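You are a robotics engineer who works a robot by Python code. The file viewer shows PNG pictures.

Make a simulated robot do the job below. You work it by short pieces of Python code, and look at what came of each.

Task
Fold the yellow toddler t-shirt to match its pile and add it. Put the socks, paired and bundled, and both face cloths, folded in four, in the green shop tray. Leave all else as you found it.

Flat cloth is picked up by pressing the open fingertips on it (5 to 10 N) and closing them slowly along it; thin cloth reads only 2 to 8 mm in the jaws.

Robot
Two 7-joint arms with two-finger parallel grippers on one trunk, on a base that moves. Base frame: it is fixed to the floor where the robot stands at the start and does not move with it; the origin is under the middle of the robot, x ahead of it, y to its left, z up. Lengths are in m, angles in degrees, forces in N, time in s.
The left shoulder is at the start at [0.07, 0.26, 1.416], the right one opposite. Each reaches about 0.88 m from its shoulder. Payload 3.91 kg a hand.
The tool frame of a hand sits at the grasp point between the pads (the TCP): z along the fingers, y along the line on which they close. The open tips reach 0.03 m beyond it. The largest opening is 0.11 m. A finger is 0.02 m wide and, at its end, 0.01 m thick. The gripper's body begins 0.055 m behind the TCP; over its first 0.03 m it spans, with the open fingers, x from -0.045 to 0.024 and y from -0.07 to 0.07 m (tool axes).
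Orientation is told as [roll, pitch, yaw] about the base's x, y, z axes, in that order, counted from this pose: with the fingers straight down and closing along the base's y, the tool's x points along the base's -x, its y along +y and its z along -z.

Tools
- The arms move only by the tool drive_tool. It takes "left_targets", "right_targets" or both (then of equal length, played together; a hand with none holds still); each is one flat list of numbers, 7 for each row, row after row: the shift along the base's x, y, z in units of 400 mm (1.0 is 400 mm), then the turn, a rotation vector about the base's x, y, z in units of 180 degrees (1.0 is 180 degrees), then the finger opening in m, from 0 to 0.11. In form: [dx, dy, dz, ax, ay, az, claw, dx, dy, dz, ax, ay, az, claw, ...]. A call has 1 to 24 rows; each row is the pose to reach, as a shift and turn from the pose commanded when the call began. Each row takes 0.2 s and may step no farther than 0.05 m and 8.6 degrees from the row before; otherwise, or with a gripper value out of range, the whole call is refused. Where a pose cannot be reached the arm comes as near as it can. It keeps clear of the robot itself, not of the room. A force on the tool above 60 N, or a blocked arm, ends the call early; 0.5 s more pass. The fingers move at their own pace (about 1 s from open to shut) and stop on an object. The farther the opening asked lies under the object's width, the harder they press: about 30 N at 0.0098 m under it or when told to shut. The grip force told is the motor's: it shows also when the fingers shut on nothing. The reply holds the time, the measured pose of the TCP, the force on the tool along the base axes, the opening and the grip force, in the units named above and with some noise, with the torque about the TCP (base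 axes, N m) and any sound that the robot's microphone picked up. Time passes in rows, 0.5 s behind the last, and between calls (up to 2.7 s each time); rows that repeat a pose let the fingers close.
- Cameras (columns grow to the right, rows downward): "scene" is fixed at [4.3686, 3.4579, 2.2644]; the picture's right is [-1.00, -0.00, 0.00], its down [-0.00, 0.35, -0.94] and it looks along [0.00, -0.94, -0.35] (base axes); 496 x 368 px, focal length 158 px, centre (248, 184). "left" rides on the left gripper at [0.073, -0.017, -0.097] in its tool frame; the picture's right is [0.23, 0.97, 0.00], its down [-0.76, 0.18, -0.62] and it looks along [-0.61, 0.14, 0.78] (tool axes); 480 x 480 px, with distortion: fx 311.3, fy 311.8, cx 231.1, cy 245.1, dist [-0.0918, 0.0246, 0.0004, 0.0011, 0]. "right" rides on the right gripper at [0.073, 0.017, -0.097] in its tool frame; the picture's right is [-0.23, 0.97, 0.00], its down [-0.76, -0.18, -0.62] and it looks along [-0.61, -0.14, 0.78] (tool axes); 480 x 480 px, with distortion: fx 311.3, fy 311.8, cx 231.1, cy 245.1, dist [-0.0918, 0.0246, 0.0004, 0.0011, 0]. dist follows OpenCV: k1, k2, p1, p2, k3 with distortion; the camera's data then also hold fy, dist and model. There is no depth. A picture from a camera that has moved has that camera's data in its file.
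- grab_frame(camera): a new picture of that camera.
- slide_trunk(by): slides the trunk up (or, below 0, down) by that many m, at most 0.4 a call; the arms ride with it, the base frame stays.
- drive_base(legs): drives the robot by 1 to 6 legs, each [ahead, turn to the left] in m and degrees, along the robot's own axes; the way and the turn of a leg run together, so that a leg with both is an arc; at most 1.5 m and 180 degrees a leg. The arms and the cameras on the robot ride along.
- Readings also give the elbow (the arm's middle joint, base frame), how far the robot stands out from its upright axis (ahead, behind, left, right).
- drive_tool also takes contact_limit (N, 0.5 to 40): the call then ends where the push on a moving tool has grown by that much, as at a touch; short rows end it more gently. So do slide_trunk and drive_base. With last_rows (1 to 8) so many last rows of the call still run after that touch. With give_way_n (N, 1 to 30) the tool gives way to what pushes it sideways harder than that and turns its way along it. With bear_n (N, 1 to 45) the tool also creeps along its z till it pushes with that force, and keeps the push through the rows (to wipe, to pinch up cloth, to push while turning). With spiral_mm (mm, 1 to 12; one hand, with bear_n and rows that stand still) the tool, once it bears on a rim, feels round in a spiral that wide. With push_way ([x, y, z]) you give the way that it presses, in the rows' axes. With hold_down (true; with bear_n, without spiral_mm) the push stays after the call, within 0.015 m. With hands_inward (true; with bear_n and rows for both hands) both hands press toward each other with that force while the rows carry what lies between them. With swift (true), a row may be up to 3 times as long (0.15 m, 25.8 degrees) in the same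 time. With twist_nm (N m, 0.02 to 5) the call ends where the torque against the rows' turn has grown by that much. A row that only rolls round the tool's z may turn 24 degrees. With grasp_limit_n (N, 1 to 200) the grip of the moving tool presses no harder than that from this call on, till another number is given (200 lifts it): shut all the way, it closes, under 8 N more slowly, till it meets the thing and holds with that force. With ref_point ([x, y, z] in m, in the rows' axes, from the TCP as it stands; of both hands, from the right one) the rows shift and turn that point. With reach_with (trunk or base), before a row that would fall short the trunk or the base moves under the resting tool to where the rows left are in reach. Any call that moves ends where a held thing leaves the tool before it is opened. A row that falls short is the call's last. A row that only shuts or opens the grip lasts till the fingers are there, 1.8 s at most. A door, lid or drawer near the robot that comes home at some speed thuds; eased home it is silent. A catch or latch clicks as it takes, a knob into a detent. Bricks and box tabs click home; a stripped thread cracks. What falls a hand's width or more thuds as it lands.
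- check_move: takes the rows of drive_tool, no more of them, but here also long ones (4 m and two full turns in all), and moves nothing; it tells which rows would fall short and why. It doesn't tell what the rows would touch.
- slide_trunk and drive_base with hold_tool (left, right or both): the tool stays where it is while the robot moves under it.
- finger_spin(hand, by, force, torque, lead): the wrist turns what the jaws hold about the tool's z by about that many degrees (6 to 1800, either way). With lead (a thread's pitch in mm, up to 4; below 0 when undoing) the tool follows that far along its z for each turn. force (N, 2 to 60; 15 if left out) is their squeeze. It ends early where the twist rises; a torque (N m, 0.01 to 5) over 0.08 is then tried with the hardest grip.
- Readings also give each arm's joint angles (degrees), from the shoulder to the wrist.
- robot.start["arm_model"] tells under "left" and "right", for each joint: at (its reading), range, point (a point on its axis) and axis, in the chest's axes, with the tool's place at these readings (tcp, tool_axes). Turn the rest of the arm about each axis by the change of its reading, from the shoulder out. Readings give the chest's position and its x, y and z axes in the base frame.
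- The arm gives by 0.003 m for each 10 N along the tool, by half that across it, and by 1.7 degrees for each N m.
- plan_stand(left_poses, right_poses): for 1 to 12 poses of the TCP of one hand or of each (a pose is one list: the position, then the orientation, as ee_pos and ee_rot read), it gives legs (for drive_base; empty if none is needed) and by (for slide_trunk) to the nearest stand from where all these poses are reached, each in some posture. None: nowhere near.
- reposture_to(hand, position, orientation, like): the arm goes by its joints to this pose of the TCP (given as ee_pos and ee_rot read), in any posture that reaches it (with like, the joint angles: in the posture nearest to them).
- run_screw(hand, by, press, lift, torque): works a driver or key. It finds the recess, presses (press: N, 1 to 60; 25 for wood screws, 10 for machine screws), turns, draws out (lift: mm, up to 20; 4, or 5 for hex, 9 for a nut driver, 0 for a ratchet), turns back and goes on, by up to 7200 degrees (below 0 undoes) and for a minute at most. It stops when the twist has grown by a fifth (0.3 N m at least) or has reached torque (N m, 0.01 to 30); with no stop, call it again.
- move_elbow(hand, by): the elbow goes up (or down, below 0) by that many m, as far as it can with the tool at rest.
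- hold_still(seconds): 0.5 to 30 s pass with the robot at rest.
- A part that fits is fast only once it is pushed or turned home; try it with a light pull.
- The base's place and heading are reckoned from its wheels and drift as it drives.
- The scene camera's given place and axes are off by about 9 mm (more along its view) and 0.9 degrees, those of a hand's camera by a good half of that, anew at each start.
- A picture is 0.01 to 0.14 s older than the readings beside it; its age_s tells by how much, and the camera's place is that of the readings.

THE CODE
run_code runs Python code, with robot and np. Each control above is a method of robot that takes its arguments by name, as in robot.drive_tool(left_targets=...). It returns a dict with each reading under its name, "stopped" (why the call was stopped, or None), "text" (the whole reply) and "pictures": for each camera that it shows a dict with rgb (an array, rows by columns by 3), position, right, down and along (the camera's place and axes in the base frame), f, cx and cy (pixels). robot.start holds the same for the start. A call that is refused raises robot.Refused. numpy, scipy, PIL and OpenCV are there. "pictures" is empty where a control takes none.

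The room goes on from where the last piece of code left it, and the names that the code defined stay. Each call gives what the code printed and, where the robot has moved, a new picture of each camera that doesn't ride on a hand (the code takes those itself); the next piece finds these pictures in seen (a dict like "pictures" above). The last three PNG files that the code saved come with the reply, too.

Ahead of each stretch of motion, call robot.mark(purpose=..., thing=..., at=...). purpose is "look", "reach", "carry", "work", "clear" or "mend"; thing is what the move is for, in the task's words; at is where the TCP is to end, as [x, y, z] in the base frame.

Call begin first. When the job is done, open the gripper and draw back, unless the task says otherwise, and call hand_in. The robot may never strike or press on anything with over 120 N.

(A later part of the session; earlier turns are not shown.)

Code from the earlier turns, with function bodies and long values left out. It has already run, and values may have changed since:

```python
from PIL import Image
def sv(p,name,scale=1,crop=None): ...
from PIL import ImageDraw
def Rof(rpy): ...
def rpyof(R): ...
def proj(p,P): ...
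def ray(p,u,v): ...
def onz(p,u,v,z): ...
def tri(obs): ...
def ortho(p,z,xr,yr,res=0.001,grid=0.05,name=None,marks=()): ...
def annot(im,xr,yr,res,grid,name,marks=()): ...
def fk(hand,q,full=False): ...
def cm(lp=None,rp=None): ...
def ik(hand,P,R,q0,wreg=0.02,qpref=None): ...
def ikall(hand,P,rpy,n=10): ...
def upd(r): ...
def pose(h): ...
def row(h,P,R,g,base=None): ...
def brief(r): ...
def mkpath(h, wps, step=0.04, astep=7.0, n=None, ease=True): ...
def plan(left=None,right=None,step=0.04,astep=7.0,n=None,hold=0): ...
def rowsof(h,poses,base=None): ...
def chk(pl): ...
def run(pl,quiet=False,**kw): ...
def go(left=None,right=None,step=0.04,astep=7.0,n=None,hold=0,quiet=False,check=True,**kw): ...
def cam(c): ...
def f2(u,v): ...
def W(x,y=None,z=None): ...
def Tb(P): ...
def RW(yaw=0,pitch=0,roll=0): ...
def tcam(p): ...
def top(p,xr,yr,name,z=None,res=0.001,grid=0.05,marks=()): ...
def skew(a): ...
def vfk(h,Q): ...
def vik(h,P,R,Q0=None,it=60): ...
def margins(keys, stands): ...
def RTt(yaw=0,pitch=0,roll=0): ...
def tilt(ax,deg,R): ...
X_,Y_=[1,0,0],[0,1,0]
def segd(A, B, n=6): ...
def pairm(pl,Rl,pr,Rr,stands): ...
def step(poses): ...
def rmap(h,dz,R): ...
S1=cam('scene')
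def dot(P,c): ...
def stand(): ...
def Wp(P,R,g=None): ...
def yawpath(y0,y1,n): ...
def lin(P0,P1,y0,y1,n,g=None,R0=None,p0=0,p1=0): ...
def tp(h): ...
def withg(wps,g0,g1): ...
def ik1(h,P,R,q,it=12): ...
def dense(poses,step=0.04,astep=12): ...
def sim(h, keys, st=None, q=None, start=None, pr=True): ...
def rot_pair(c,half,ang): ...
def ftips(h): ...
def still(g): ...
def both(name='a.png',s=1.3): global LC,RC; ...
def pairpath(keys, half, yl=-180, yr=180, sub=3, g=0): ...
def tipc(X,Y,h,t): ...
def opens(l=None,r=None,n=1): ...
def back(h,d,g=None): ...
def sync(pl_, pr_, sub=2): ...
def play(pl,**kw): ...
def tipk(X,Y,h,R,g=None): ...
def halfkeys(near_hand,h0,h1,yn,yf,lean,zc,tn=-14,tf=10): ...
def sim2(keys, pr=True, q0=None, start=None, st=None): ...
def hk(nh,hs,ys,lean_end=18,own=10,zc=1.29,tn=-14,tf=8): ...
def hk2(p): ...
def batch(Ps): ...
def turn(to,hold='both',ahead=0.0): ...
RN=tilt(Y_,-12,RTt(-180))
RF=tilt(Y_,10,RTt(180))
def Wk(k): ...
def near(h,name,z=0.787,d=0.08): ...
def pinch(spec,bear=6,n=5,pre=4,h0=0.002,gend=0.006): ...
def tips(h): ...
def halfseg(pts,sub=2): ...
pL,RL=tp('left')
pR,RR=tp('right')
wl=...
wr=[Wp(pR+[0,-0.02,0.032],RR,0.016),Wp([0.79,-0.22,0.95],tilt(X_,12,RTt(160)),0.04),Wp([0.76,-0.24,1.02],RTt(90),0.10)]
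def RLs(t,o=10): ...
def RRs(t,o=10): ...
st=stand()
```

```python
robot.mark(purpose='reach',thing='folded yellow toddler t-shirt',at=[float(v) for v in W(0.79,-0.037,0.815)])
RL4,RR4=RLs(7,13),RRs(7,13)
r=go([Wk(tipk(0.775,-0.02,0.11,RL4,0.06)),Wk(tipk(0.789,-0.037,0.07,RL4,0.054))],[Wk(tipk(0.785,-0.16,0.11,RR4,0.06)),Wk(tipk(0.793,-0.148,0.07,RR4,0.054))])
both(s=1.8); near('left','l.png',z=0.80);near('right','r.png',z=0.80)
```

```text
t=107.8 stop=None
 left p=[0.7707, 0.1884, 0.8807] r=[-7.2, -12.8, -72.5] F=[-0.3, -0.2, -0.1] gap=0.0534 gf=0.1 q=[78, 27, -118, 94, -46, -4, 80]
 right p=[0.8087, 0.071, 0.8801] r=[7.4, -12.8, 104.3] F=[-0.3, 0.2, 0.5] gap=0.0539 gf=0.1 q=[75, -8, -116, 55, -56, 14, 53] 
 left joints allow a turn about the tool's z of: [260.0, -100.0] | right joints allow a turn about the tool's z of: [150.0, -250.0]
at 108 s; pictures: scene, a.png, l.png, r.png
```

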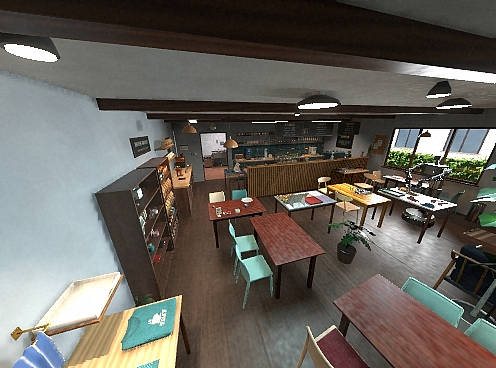

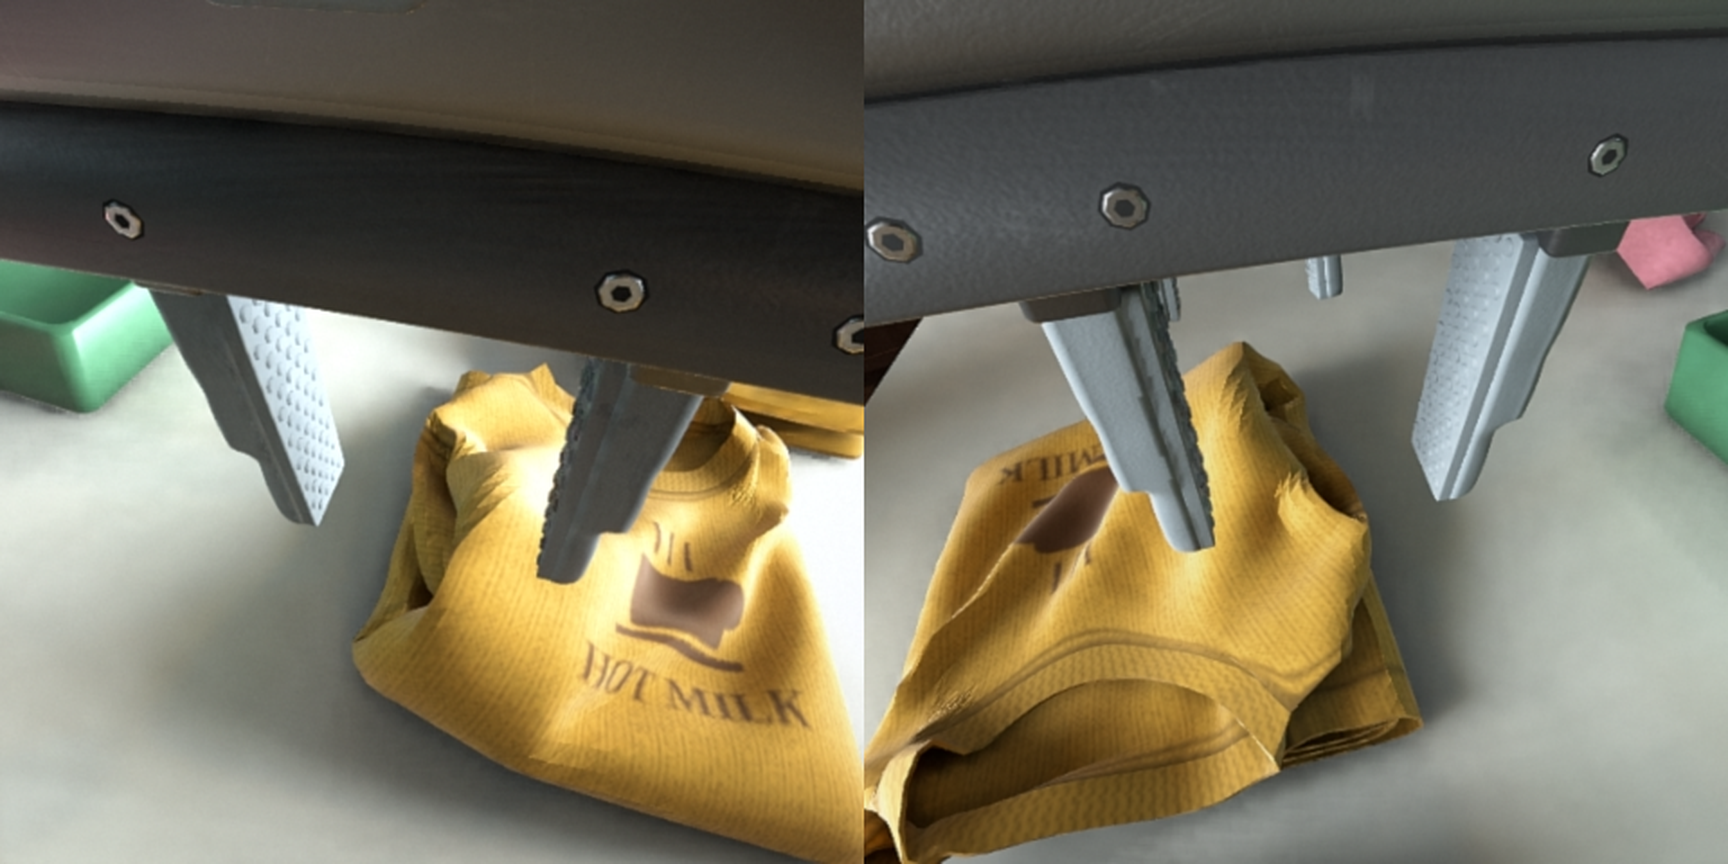

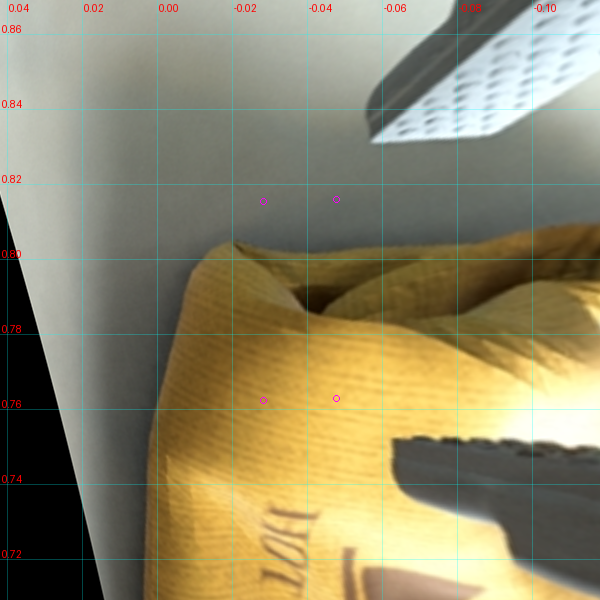

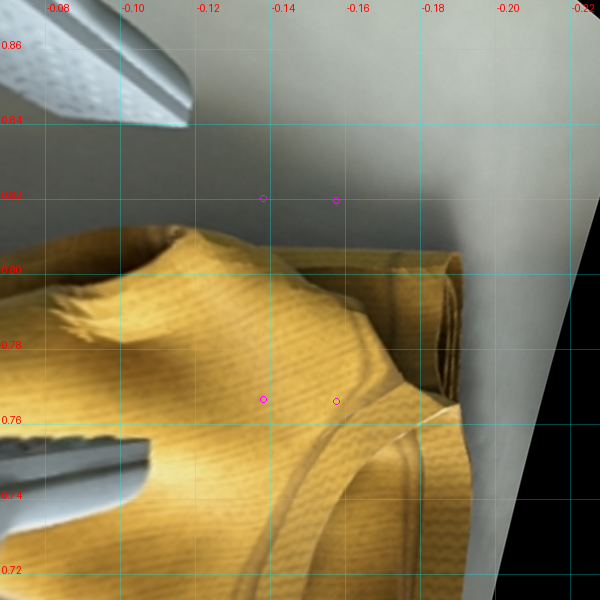

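```python
pinch({'left':([0.787,-0.035],RL4,[-1,0]),'right':([0.793,-0.143],RR4,[-1,0])},bear=7,h0=0.008,pre=5,n=6,gend=0.010)
both(s=1.8); print(tips('left'),tips('right'))
```

```text
t=117.8 stop=None
 left p=[0.7464, 0.1838, 0.8202] r=[-7.0, -13.5, -72.6] F=[2.2, -0.1, 7.7] gap=0.0072 gf=16.0 q=[70, 26, -118, 89, -41, -8, 76]
 right p=[0.7846, 0.0708, 0.816] r=[7.2, -12.9, 104.5] F=[1.3, 1.2, 6.2] gap=0.0076 gf=19.4 q=[68, -10, -118, 48, -52, 12, 50] 
 left joints allow a turn about the tool's z of: [260.0, -110.0] | right joints allow a turn about the tool's z of: [180.0, -240.0]
[ 0.7647 -0.0361  0.0102] [ 0.7701 -0.1415  0.006 ]
at 119 s; pictures: scene, a.png
```

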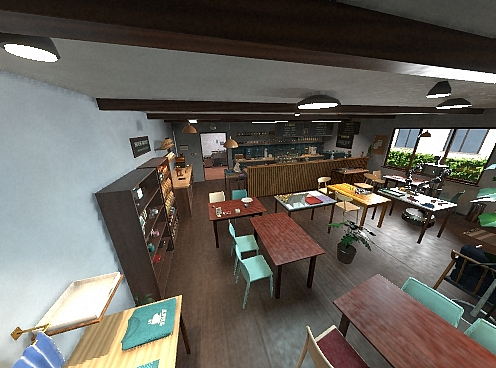

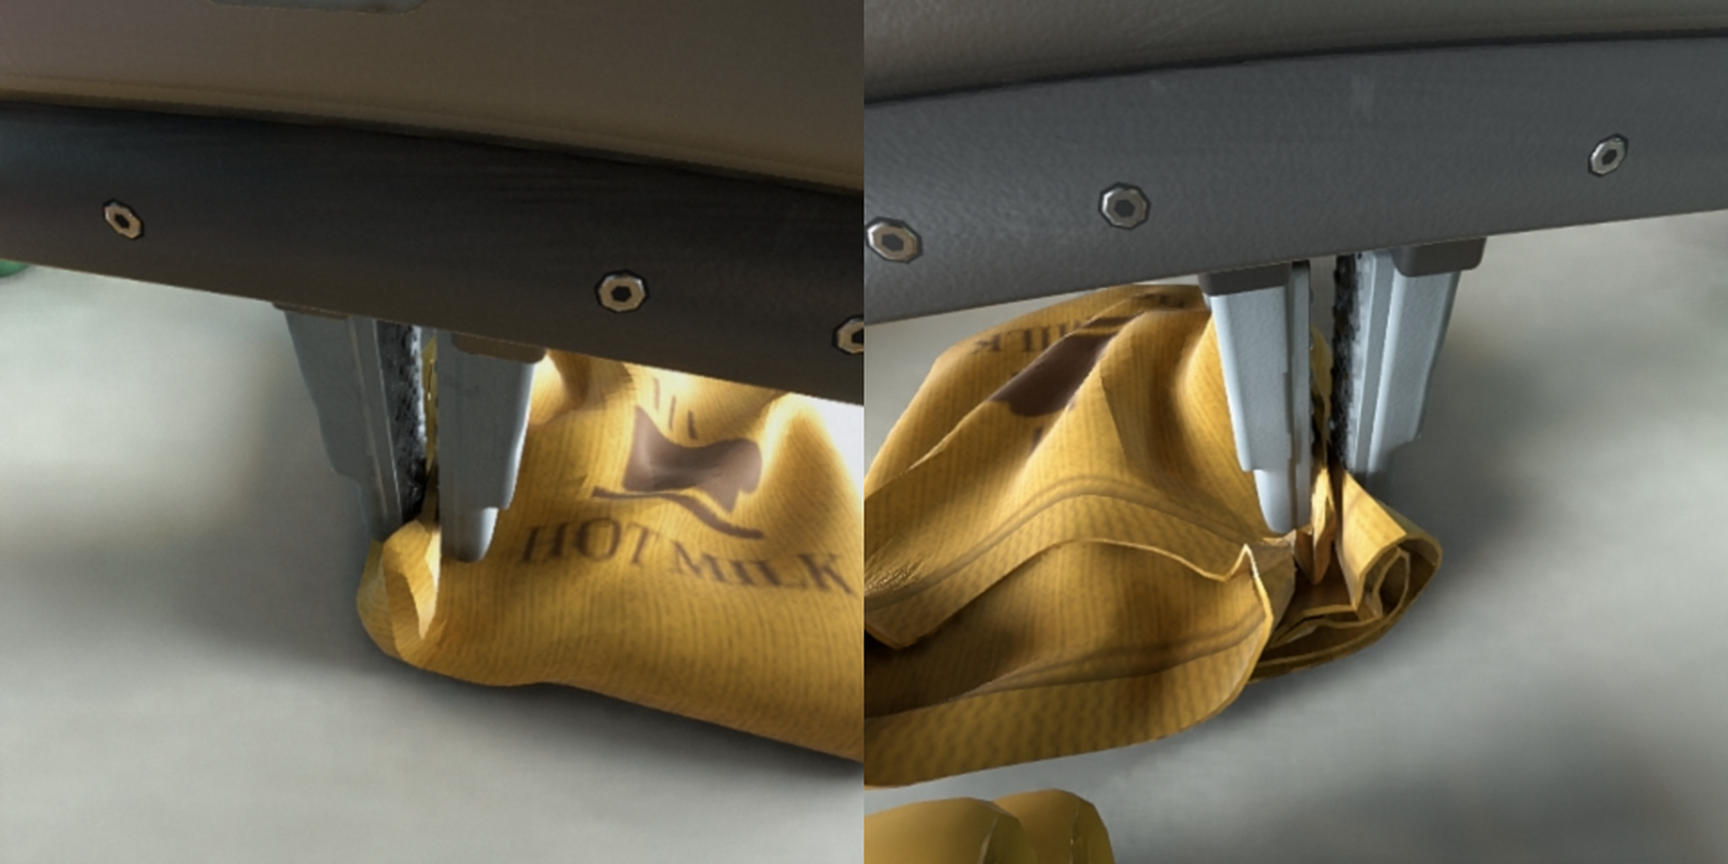

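```python
robot.mark(purpose='carry',thing='folded yellow toddler t-shirt to its pile',at=[float(v) for v in W(0.71,-0.255,0.885)])
def carry4(pts,sub=2,**kw):
    kl=[tipk(X,Y,h,RLs(t,13)) for X,Y,h,t,dx in pts]; kr=[tipk(X+dx,Y-0.106,h-0.002,RRs(t,13)) for X,Y,h,t,dx in pts]
    return play(sync(kl,kr,sub),**kw)
carry4([(0.758,-0.036,0.04,6,0.005),(0.735,-0.036,0.09,4,0.005),(0.70,-0.038,0.14,2,0.005),(0.675,-0.048,0.19,0,0.005)])
both(s=1.8)
```

```text
t=122.0 stop=None
 left p=[0.6596, 0.1464, 0.9978] r=[-0.4, -12.4, -73.5] F=[0.1, -0.6, -0.6] gap=0.0068 gf=15.4 q=[88, 23, -114, 132, -61, -23, 118]
 right p=[0.698, 0.0316, 0.9952] r=[0.2, -13.0, 105.5] F=[-0.2, 0.7, 0.2] gap=0.0073 gf=18.8 q=[84, 8, -104, 109, -65, -9, 84] 
 left joints allow a turn about the tool's z of: [290.0, -50.0] | right joints allow a turn about the tool's z of: [90.0, -270.0]
at 123 s; pictures: scene, a.png
```

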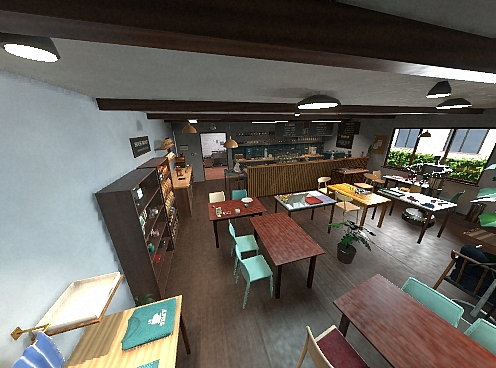

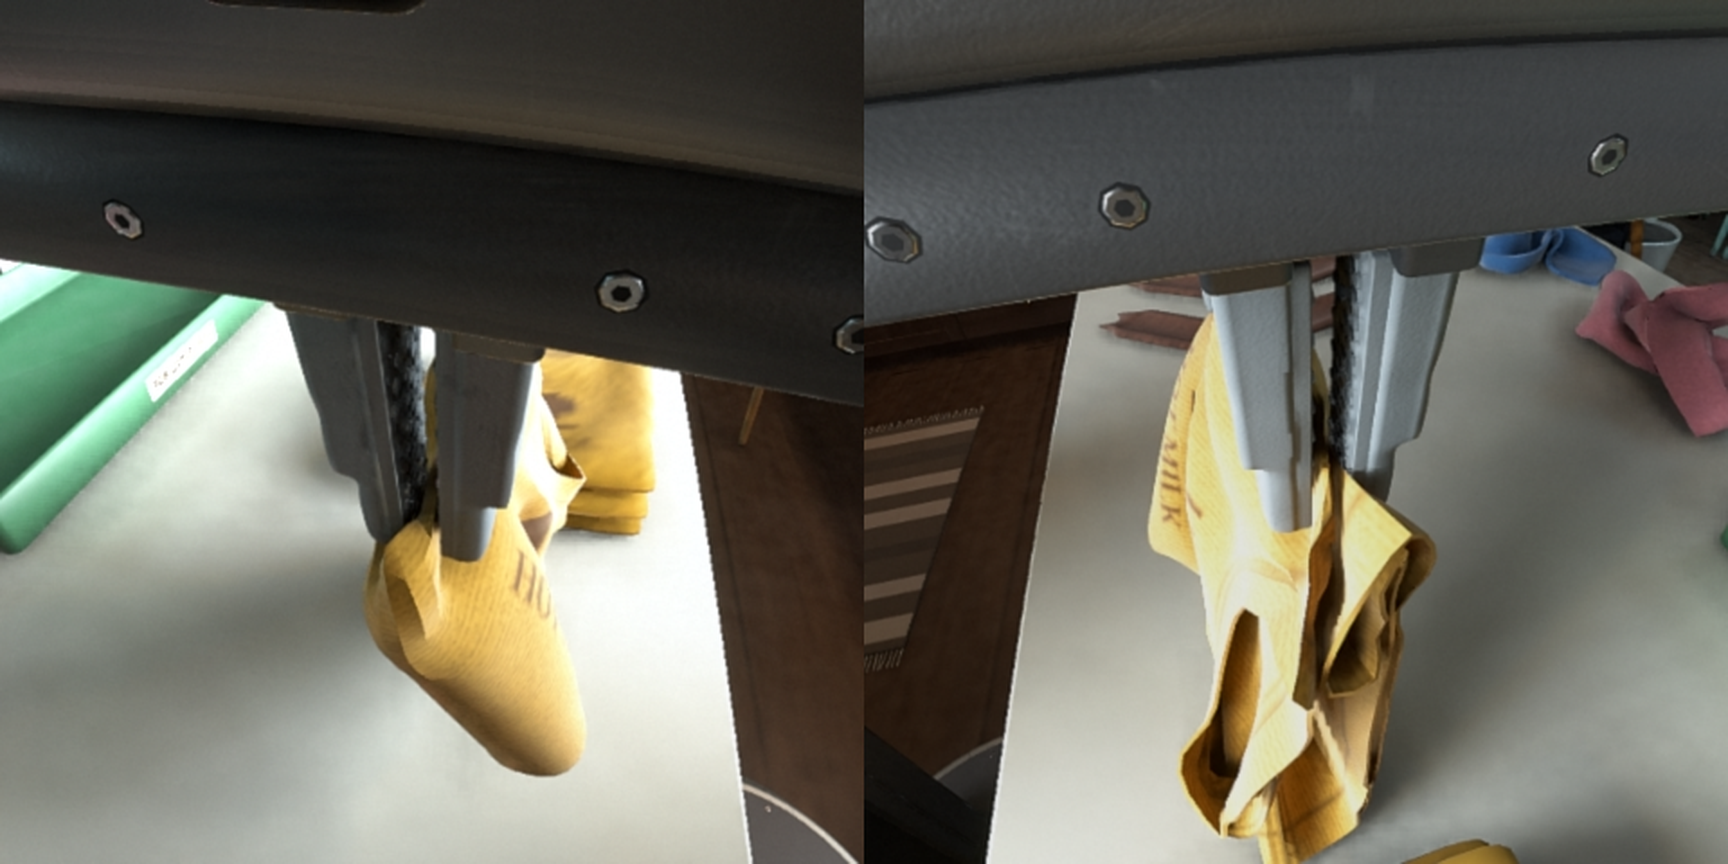

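```python
sv(np.rot90(RC['rgb'],2),'a.png',4,(130,230,360,480))
def onY(p,u,v,Y):
    q=tcam(p); d=ray(q,u,v); return q['position']+d*(Y-q['position'][1])/d[1]
def g18(u,v,right=False): return (479.5-((u-864*right)+.5)/1.8,479.5-(v+.5)/1.8)
for nm,(u,v),Y in[('collar low',(1222,832),-0.20),('collar bulge',(1182,770),-0.18),('hem low',(1360,825),-0.2),('hem',(1378,740),-0.2),('flap',(1268,860),-0.2),('foldcorner',(1152,545),-0.03)]:
    print(nm,np.round(onY(RC,*g18(u,v,True),Y),3))
print(np.round(onY(LC,*g18(560,772),-0.015),3),tips('left'),tips('right'))
print(np.round(Tb(tri([(RC,*g18(1158,550,True)),(LC,*g18(572,765))])[0]),3))
```

```text
collar low [ 0.638 -0.2    0.883]
collar bulge [ 0.628 -0.18   0.884]
hem low [ 0.68  -0.2    0.849]
hem [ 0.685 -0.2    0.922]
flap [ 0.647 -0.2    0.839]
foldcorner [ 0.607 -0.03   0.823]
[ 0.627 -0.015  0.899] [ 0.6742 -0.0475  0.1875] [ 0.6796 -0.1553  0.185 ]
[ 0.612 -0.043  0.833]
at 123 s; pictures: a.png
```

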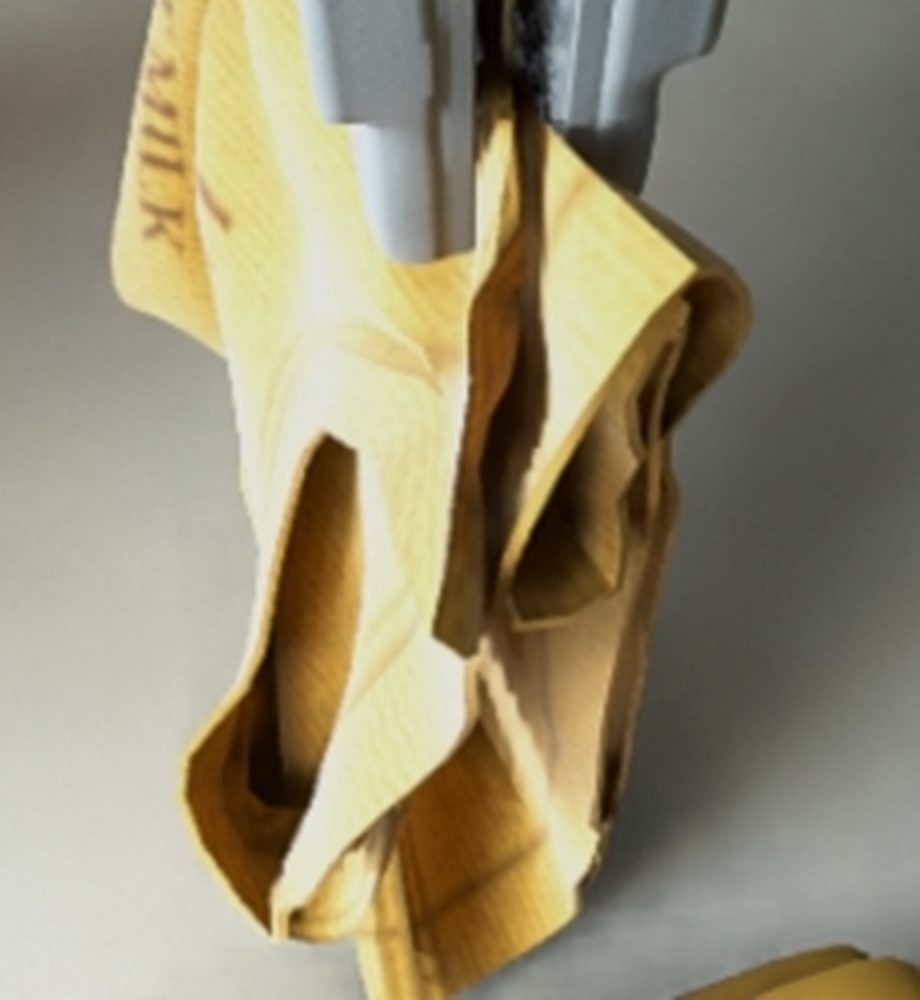

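```python
r=play(sync([tipk(0.655,-0.085,0.225,RLs(0,18))],[tipk(0.66,-0.193,0.225,RRs(0,0))],sub=4))
both(s=1.8); sv(np.rot90(RC['rgb'],2),'b.png',4,(130,230,360,480))
```

```text
t=126.3 stop=None
 left p=[0.6506, 0.1082, 1.0342] r=[0.1, -18.2, -74.1] F=[0.4, -1.0, -0.7] gap=0.0068 gf=15.8 q=[91, 20, -110, 136, -60, -25, 125]
 right p=[0.6875, -0.0039, 1.0366] r=[-0.1, 0.2, 106.2] F=[-0.4, 0.8, 0.5] gap=0.0073 gf=19.0 q=[96, 2, -110, 116, -70, -3, 98] 
 left joints allow a turn about the tool's z of: [290.0, -40.0] | right joints allow a turn about the tool's z of: [70.0, -270.0]
at 127 s; pictures: scene, a.png, b.png
```

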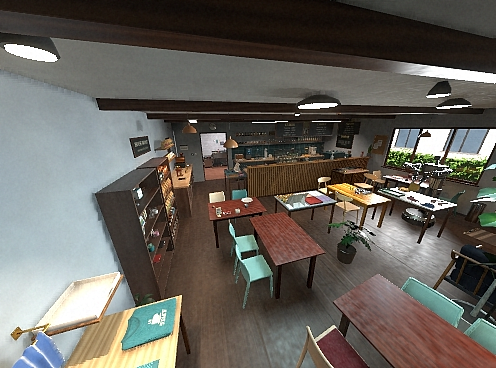

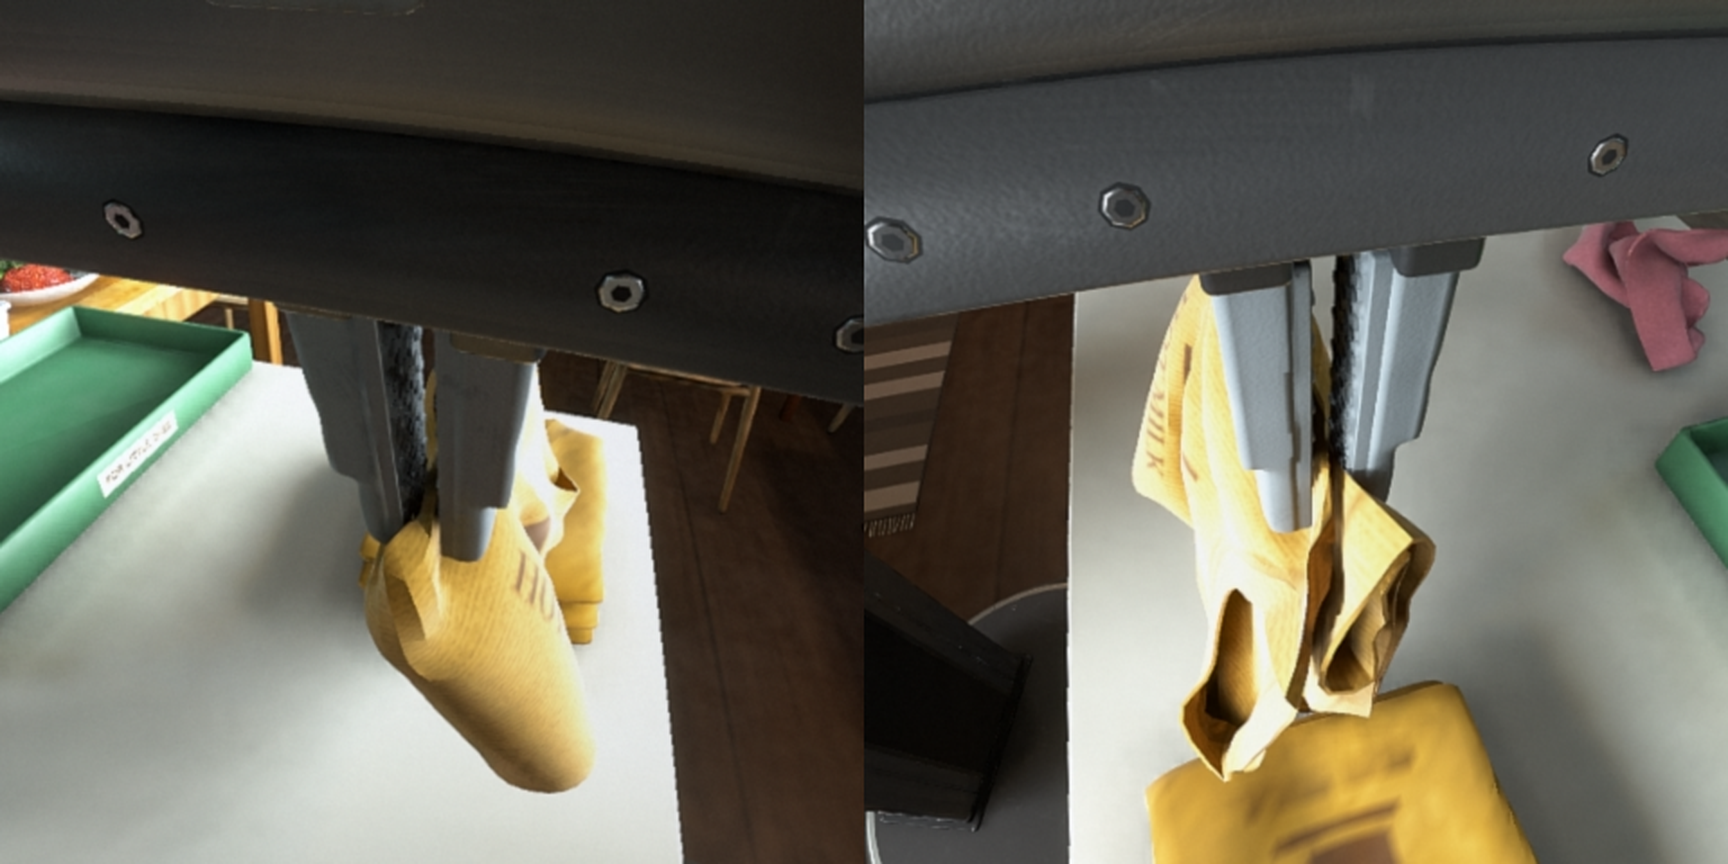

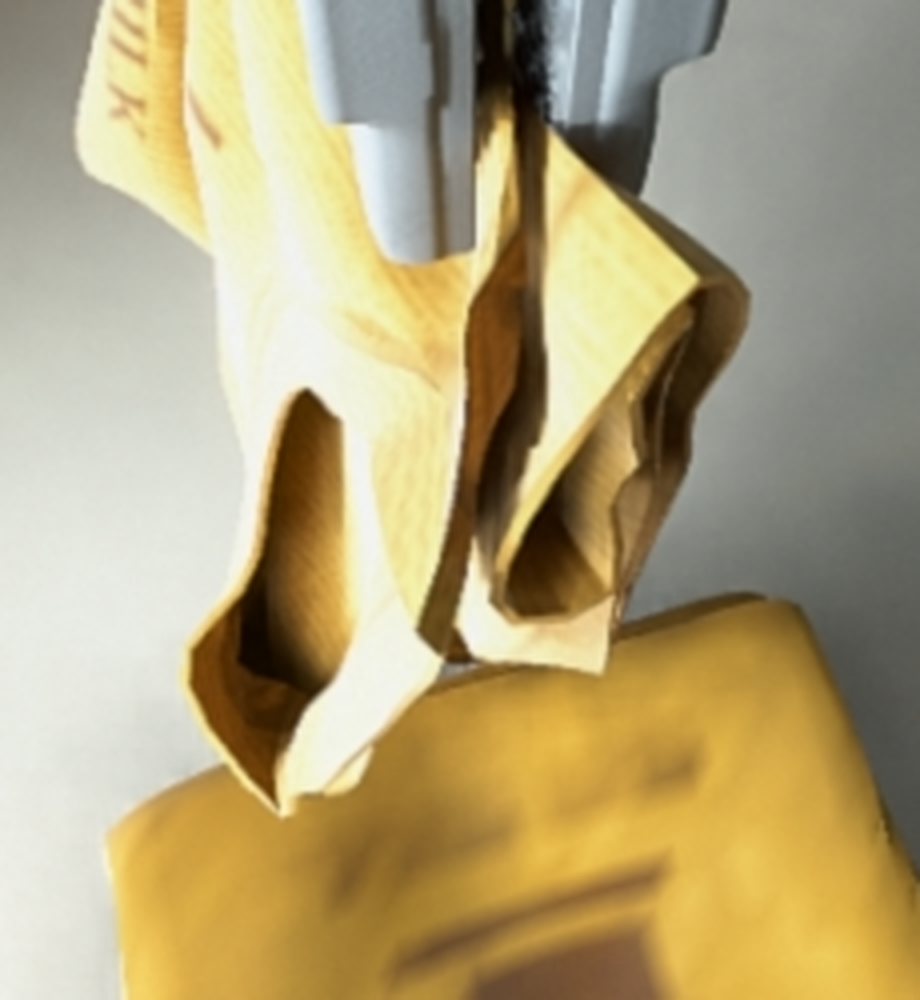

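```python
q=tcam(RC); print(q['position'])
for uv in[(1370,715),(1312,706),(1225,778),(1345,692)]:
    print(uv,[np.round(onz(q,*g18(*uv,True),z),3).tolist() for z in(0.80,0.84,0.88,0.92)])
acc=np.mean([cam('scene')['rgb'].astype(float) for i in range(6)],0); im=(255*(acc/255)**0.8).astype(np.uint8)
x0,y0,k=385,160,16
I=Image.fromarray(im).crop((x0,y0,445,210)).resize((960,800),Image.NEAREST); D=ImageDraw.Draw(I)
def dot(P,c):
    u,v=proj(S1,np.array(P,float)); u=(u+.5-x0)*k+120; v=(v+.5-y0)*k; D.ellipse([u-3,v-3,u+3,v+3],fill=c)
for z in(0.78,0.83,0.88,0.93,1.0): dot(W(0.66,-0.22,z),'red'); dot(W(0.64,-0.06,z),'cyan')
I.save('a.png')
```

```text
[ 0.64307562 -0.26533426  1.1347    ]
(1370, 715) [[0.689, -0.214, 0.8], [0.684, -0.22, 0.84], [0.678, -0.226, 0.88], [0.673, -0.232, 0.92]]
(1312, 706) [[0.659, -0.202, 0.8], [0.657, -0.21, 0.84], [0.655, -0.217, 0.88], [0.653, -0.225, 0.92]]
(1225, 778) [[0.607, -0.227, 0.8], [0.611, -0.231, 0.84], [0.616, -0.236, 0.88], [0.62, -0.241, 0.92]]
(1345, 692) [[0.679, -0.199, 0.8], [0.675, -0.207, 0.84], [0.67, -0.215, 0.88], [0.666, -0.223, 0.92]]
at 127 s; pictures: a.png
```

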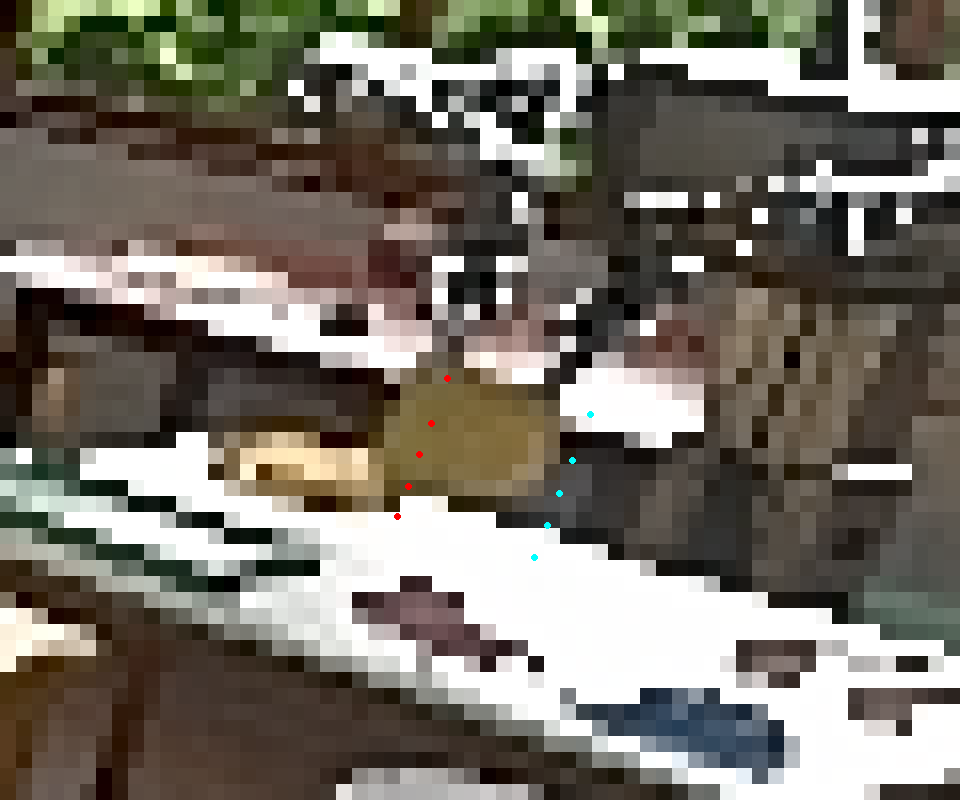

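```python
def carry5(pts,sub=2,oL=18,oR=7,**kw):
    kl=[tipk(X,Y,h,RLs(t,oL)) for X,Y,h,t,dx in pts]; kr=[tipk(X+dx,Y-0.109,h,RRs(t,oR)) for X,Y,h,t,dx in pts]
    return play(sync(kl,kr,sub),**kw)
ks=[]
for X,Y,h,t in[(0.70,-0.25,0.27,0),(0.64,-0.25,0.225,0),(0.565,-0.25,0.195,0),(0.703,-0.25,0.08,20)]:
    a=tipk(X,Y,h,RLs(t,18));b=tipk(X+0.009,Y-0.109,h,RRs(t,7)); ks.append((a[0],a[1],b[0],b[1],None))
sim2(ks)
carry5([(0.665,-0.10,0.26,0,0.006),(0.685,-0.17,0.275,0,0.008),(0.70,-0.25,0.27,0,0.009)],sub=3)
both(s=1.8); sv(np.rot90(RC['rgb'],2),'b.png',4,(130,230,360,480))
```

```text
12/4 19/5 0.16 | 17/2 19/4 0.18 | 9/2 7/4 0.18 | 15/2 18/4 0.18
t=129.8 stop=None
 left p=[0.7391, -0.0388, 1.0795] r=[0.0, -18.1, -74.1] F=[0.3, -0.5, -0.4] gap=0.0068 gf=15.2 q=[97, 1, -103, 106, -60, -6, 120]
 right p=[0.7809, -0.1528, 1.0808] r=[0.1, -7.1, 106.2] F=[-0.4, 0.7, 0.5] gap=0.0073 gf=18.5 q=[101, 30, -110, 113, -67, 6, 66] 
 left joints allow a turn about the tool's z of: [300.0, -50.0] | right joints allow a turn about the tool's z of: [100.0, -240.0]
at 130 s; pictures: scene, a.png, b.png
```

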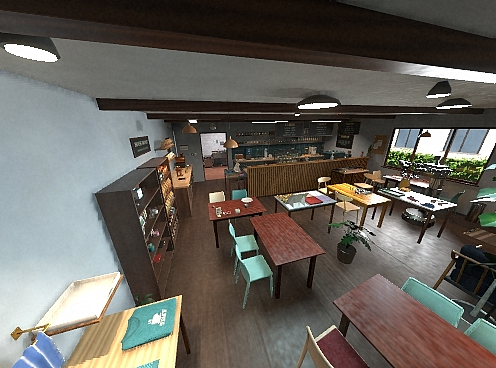

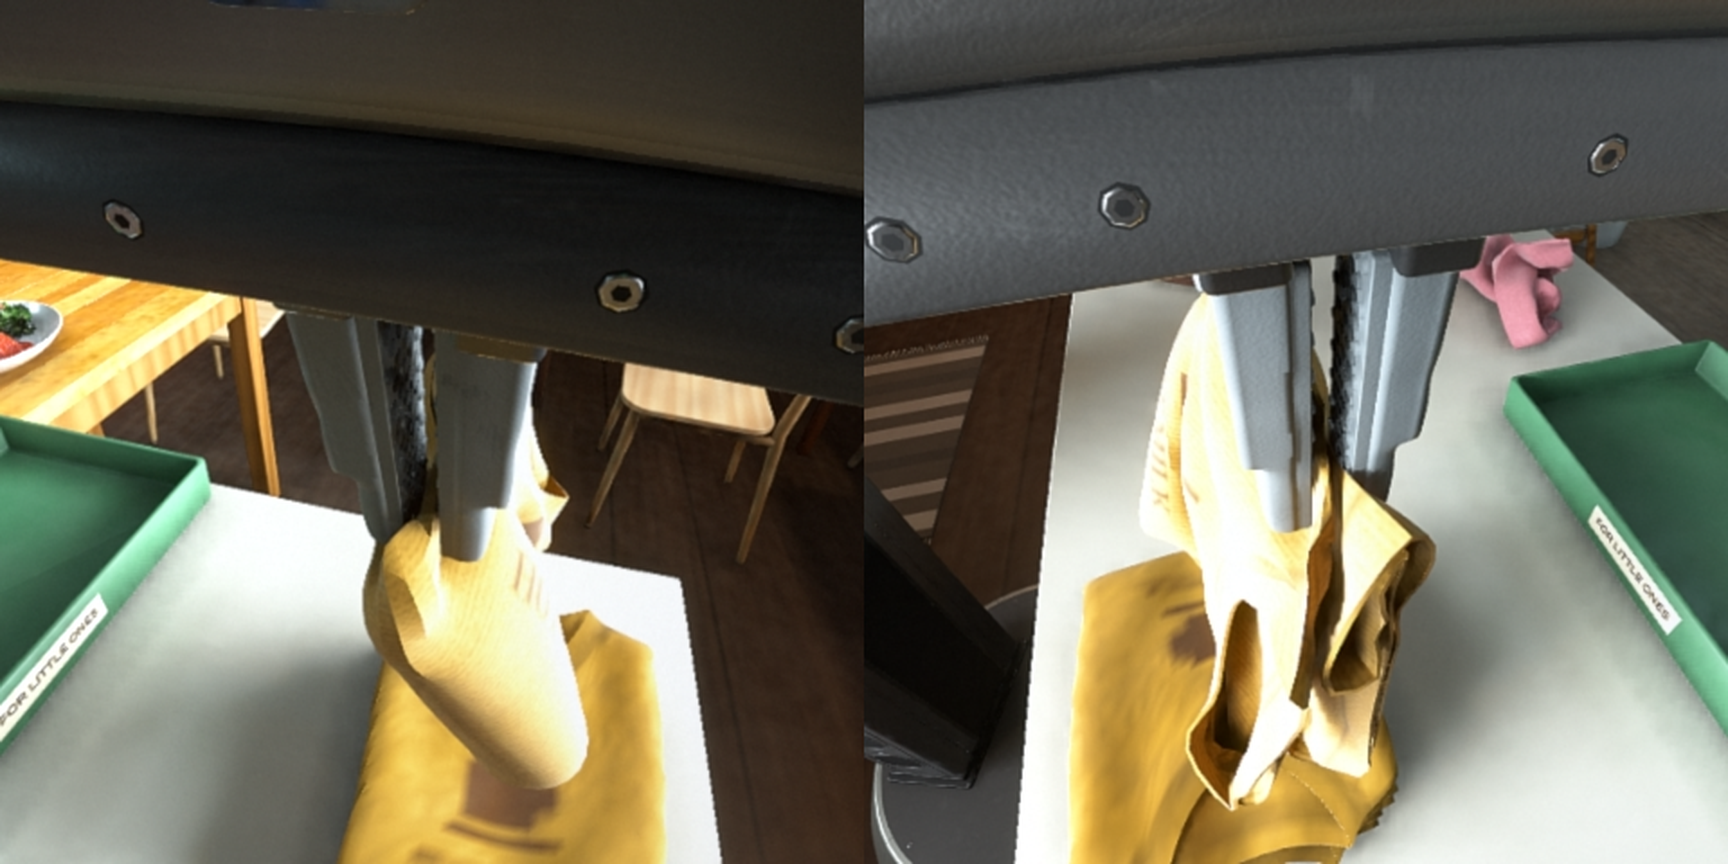

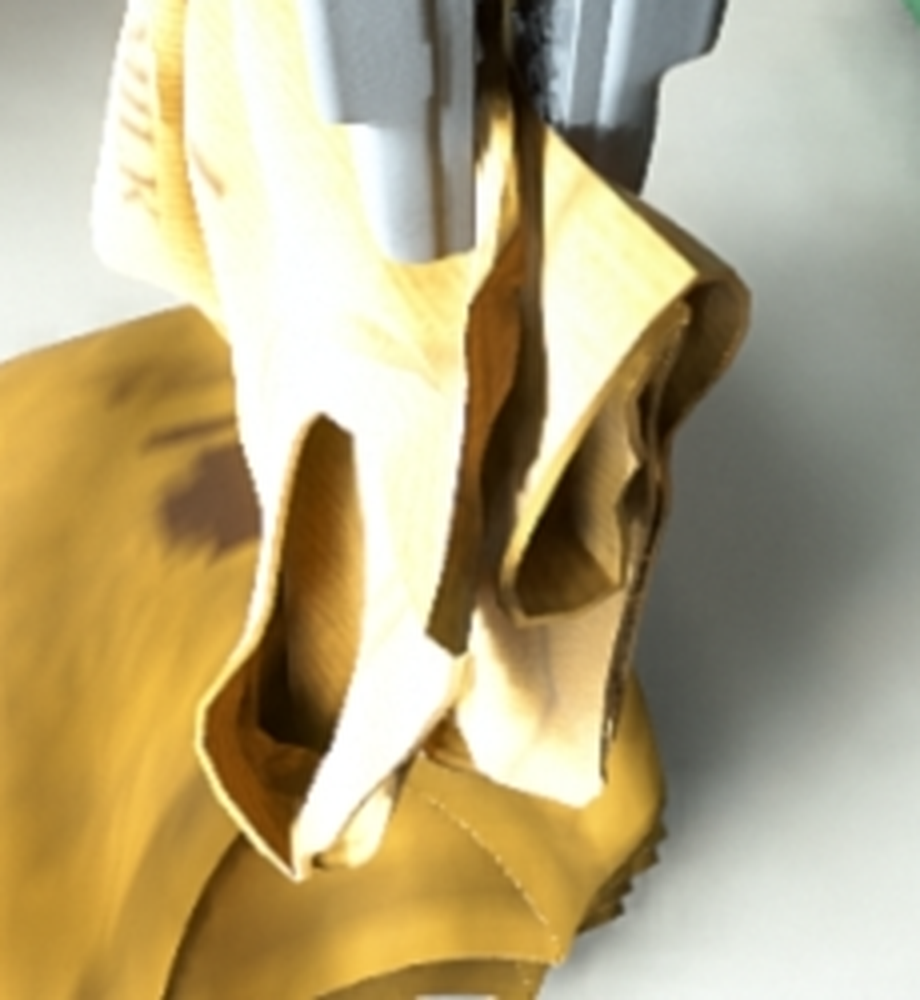

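```python
acc=np.mean([cam('scene')['rgb'].astype(float) for i in range(6)],0); im=(255*(acc/255)**0.7).astype(np.uint8)
x0,y0,k=392,170,32
I=Image.fromarray(im).crop((x0,y0,424,198)).resize((32*k,28*k),Image.NEAREST); D=ImageDraw.Draw(I)
def dot(P,c):
    u,v=proj(S1,np.array(P,float)); u=(u+.5-x0+7.2)*k; v=(v+.5-y0+0.0)*k; D.ellipse([u-4,v-4,u+4,v+4],fill=c)
for dz in(0,0.05,0.1,0.15,0.2): dot(W(0.71,-0.395,1.051-dz),'red'); dot(W(0.70,-0.22,1.051-dz),'cyan')
for P in[(0.74,-0.40,0.837),(0.735,-0.215,0.837),(0.577,-0.22,0.837),(0.573,-0.4,0.837),(0.735,-0.215,0.781),(0.74,-0.4,0.781)]: dot(W(*P),'blue')
I.save('a.png')
```

```text
at 130 s; pictures: a.png
```

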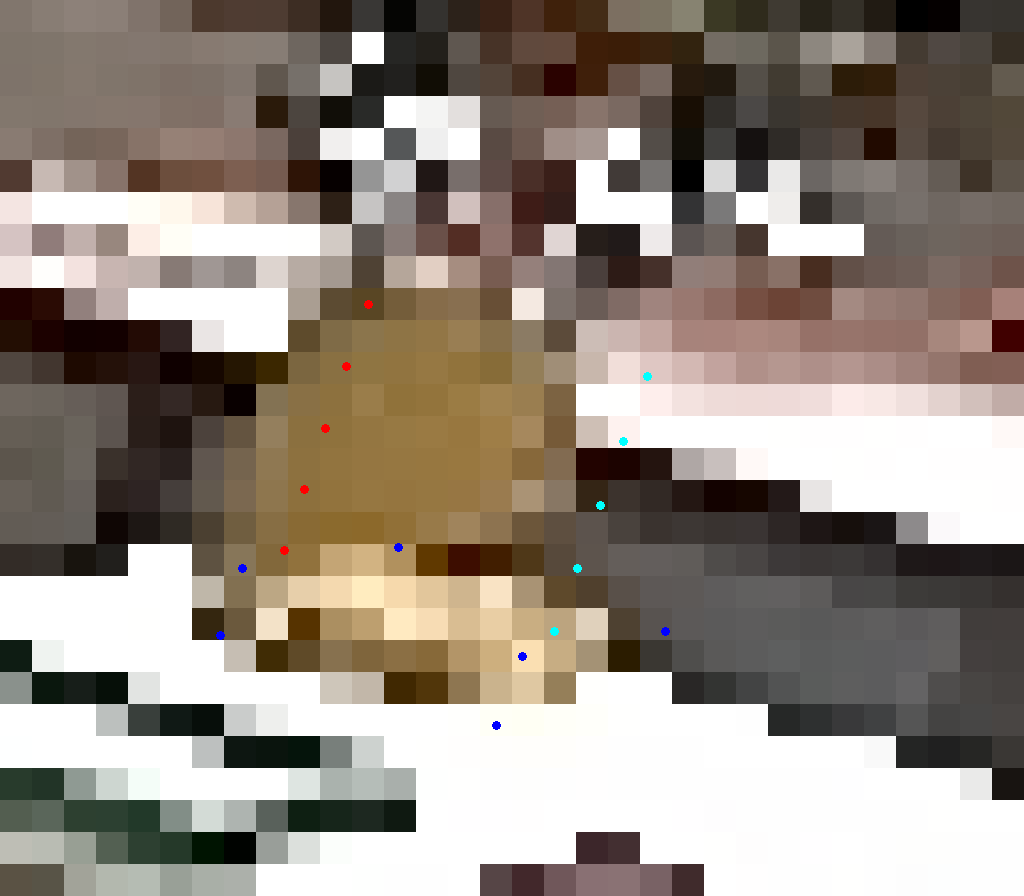

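```python
carry5([(0.695,-0.25,0.24,0,0.009),(0.655,-0.25,0.224,0,0.009),(0.61,-0.25,0.212,0,0.006),(0.578,-0.25,0.202,0,0.0)],sub=3)
both(s=1.8); sv(np.rot90(RC['rgb'],2),'b.png',3,(130,200,480,480))
```

```text
t=133.7 stop=None
 left p=[0.6228, -0.0721, 1.0118] r=[0.0, -18.1, -74.1] F=[0.2, -1.1, -0.5] gap=0.0068 gf=15.2 q=[88, -11, -109, 115, -62, -23, 137]
 right p=[0.6558, -0.1896, 1.0127] r=[-0.2, -7.1, 105.8] F=[-0.2, 0.8, 0.4] gap=0.0073 gf=18.6 q=[92, 38, -115, 136, -65, -15, 79] 
 left joints allow a turn about the tool's z of: [280.0, -40.0] | right joints allow a turn about the tool's z of: [90.0, -250.0]
at 134 s; pictures: scene, a.png, b.png
```

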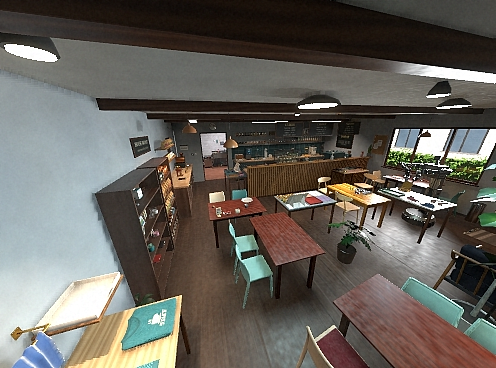

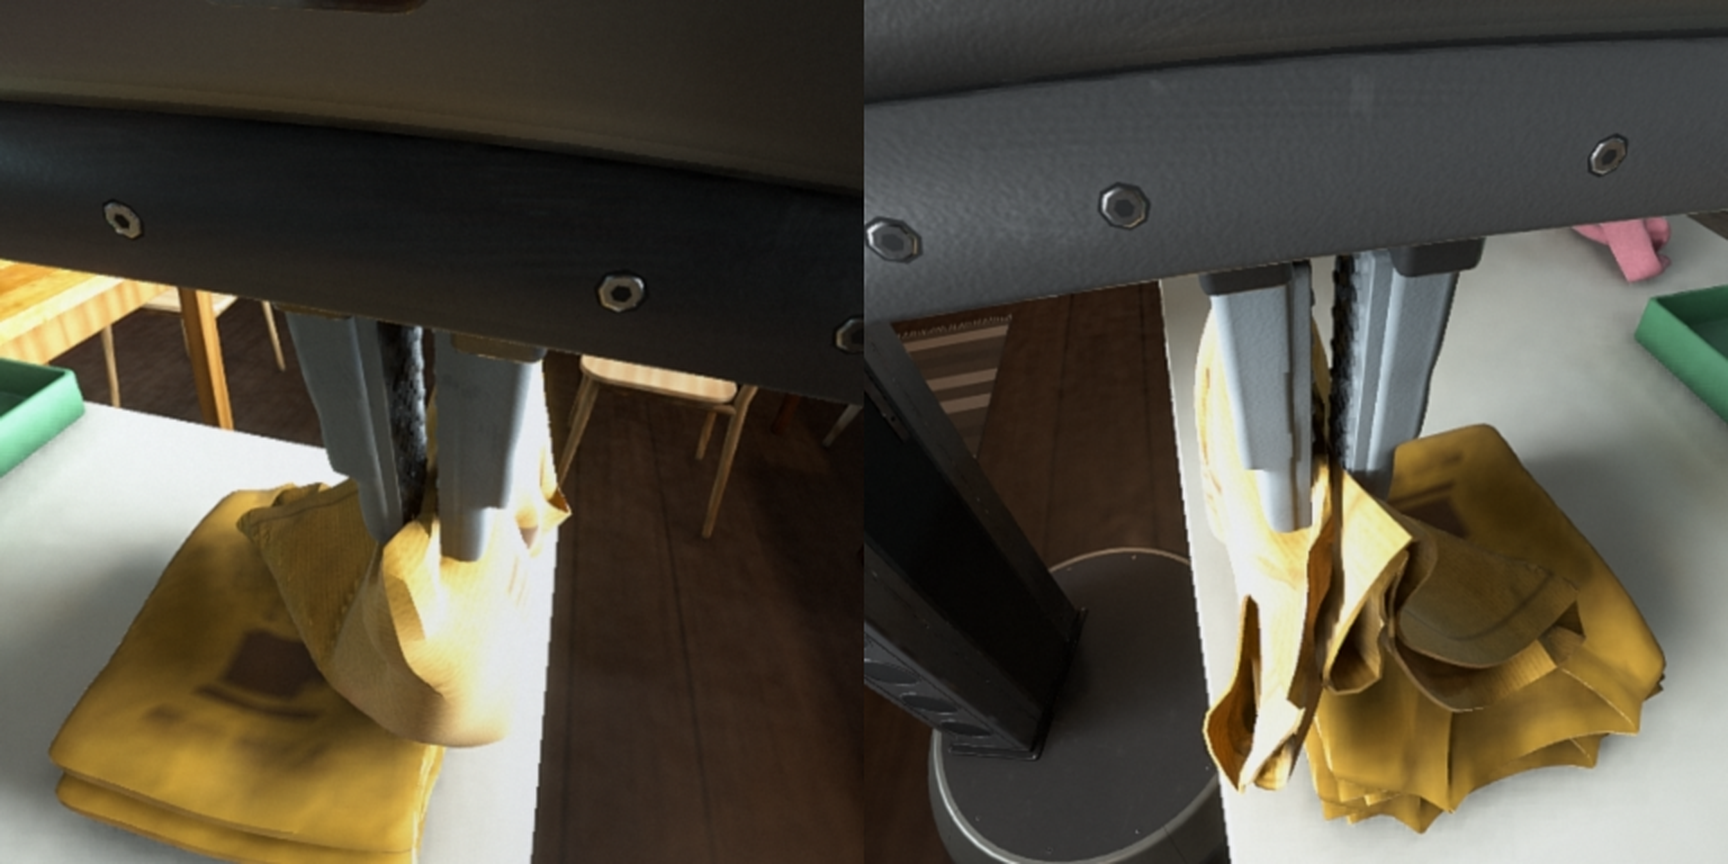

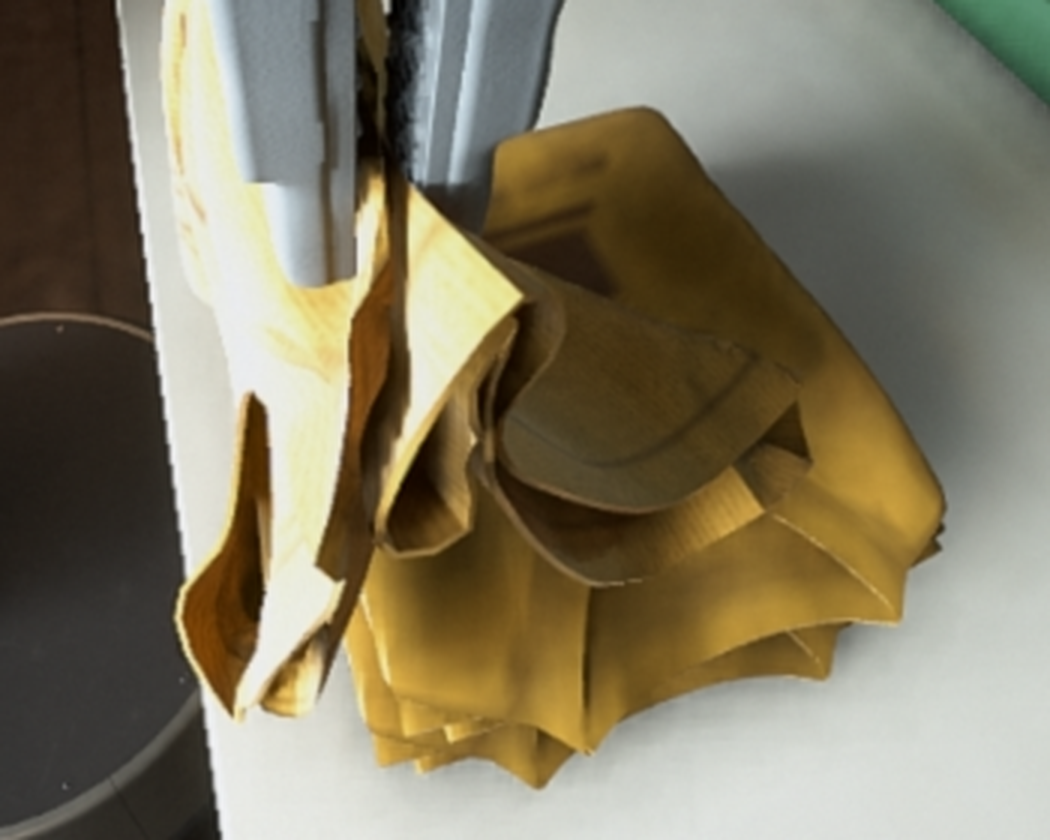

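```python
carry5([(0.604,-0.25,0.197,2,0.004),(0.638,-0.25,0.166,7,0.007),(0.675,-0.25,0.122,14,0.009),(0.703,-0.25,0.084,20,0.009)],sub=3,oL=15,oR=9)
both(s=1.8); top(RC,(0.5,0.85),(-0.5,-0.15),'r.png',res=0.0005,z=0.85);top(LC,(0.5,0.85),(-0.5,-0.15),'l.png',res=0.0005,z=0.85)
```

```text
t=137.1 stop=None
 left p=[0.7514, -0.0358, 0.8916] r=[-20.8, -14.0, -68.8] F=[-0.5, -0.7, 0.4] gap=0.0067 gf=15.0 q=[75, -2, -115, 72, -47, 12, 94]
 right p=[0.7946, -0.1496, 0.8932] r=[20.2, -8.3, 102.7] F=[-0.5, 0.6, 0.1] gap=0.0073 gf=19.1 q=[80, 14, -121, 70, -64, 22, 44] 
 left joints allow a turn about the tool's z of: [290.0, -100.0] | right joints allow a turn about the tool's z of: [140.0, -230.0]
at 137 s; pictures: scene, a.png, r.png, l.png
```

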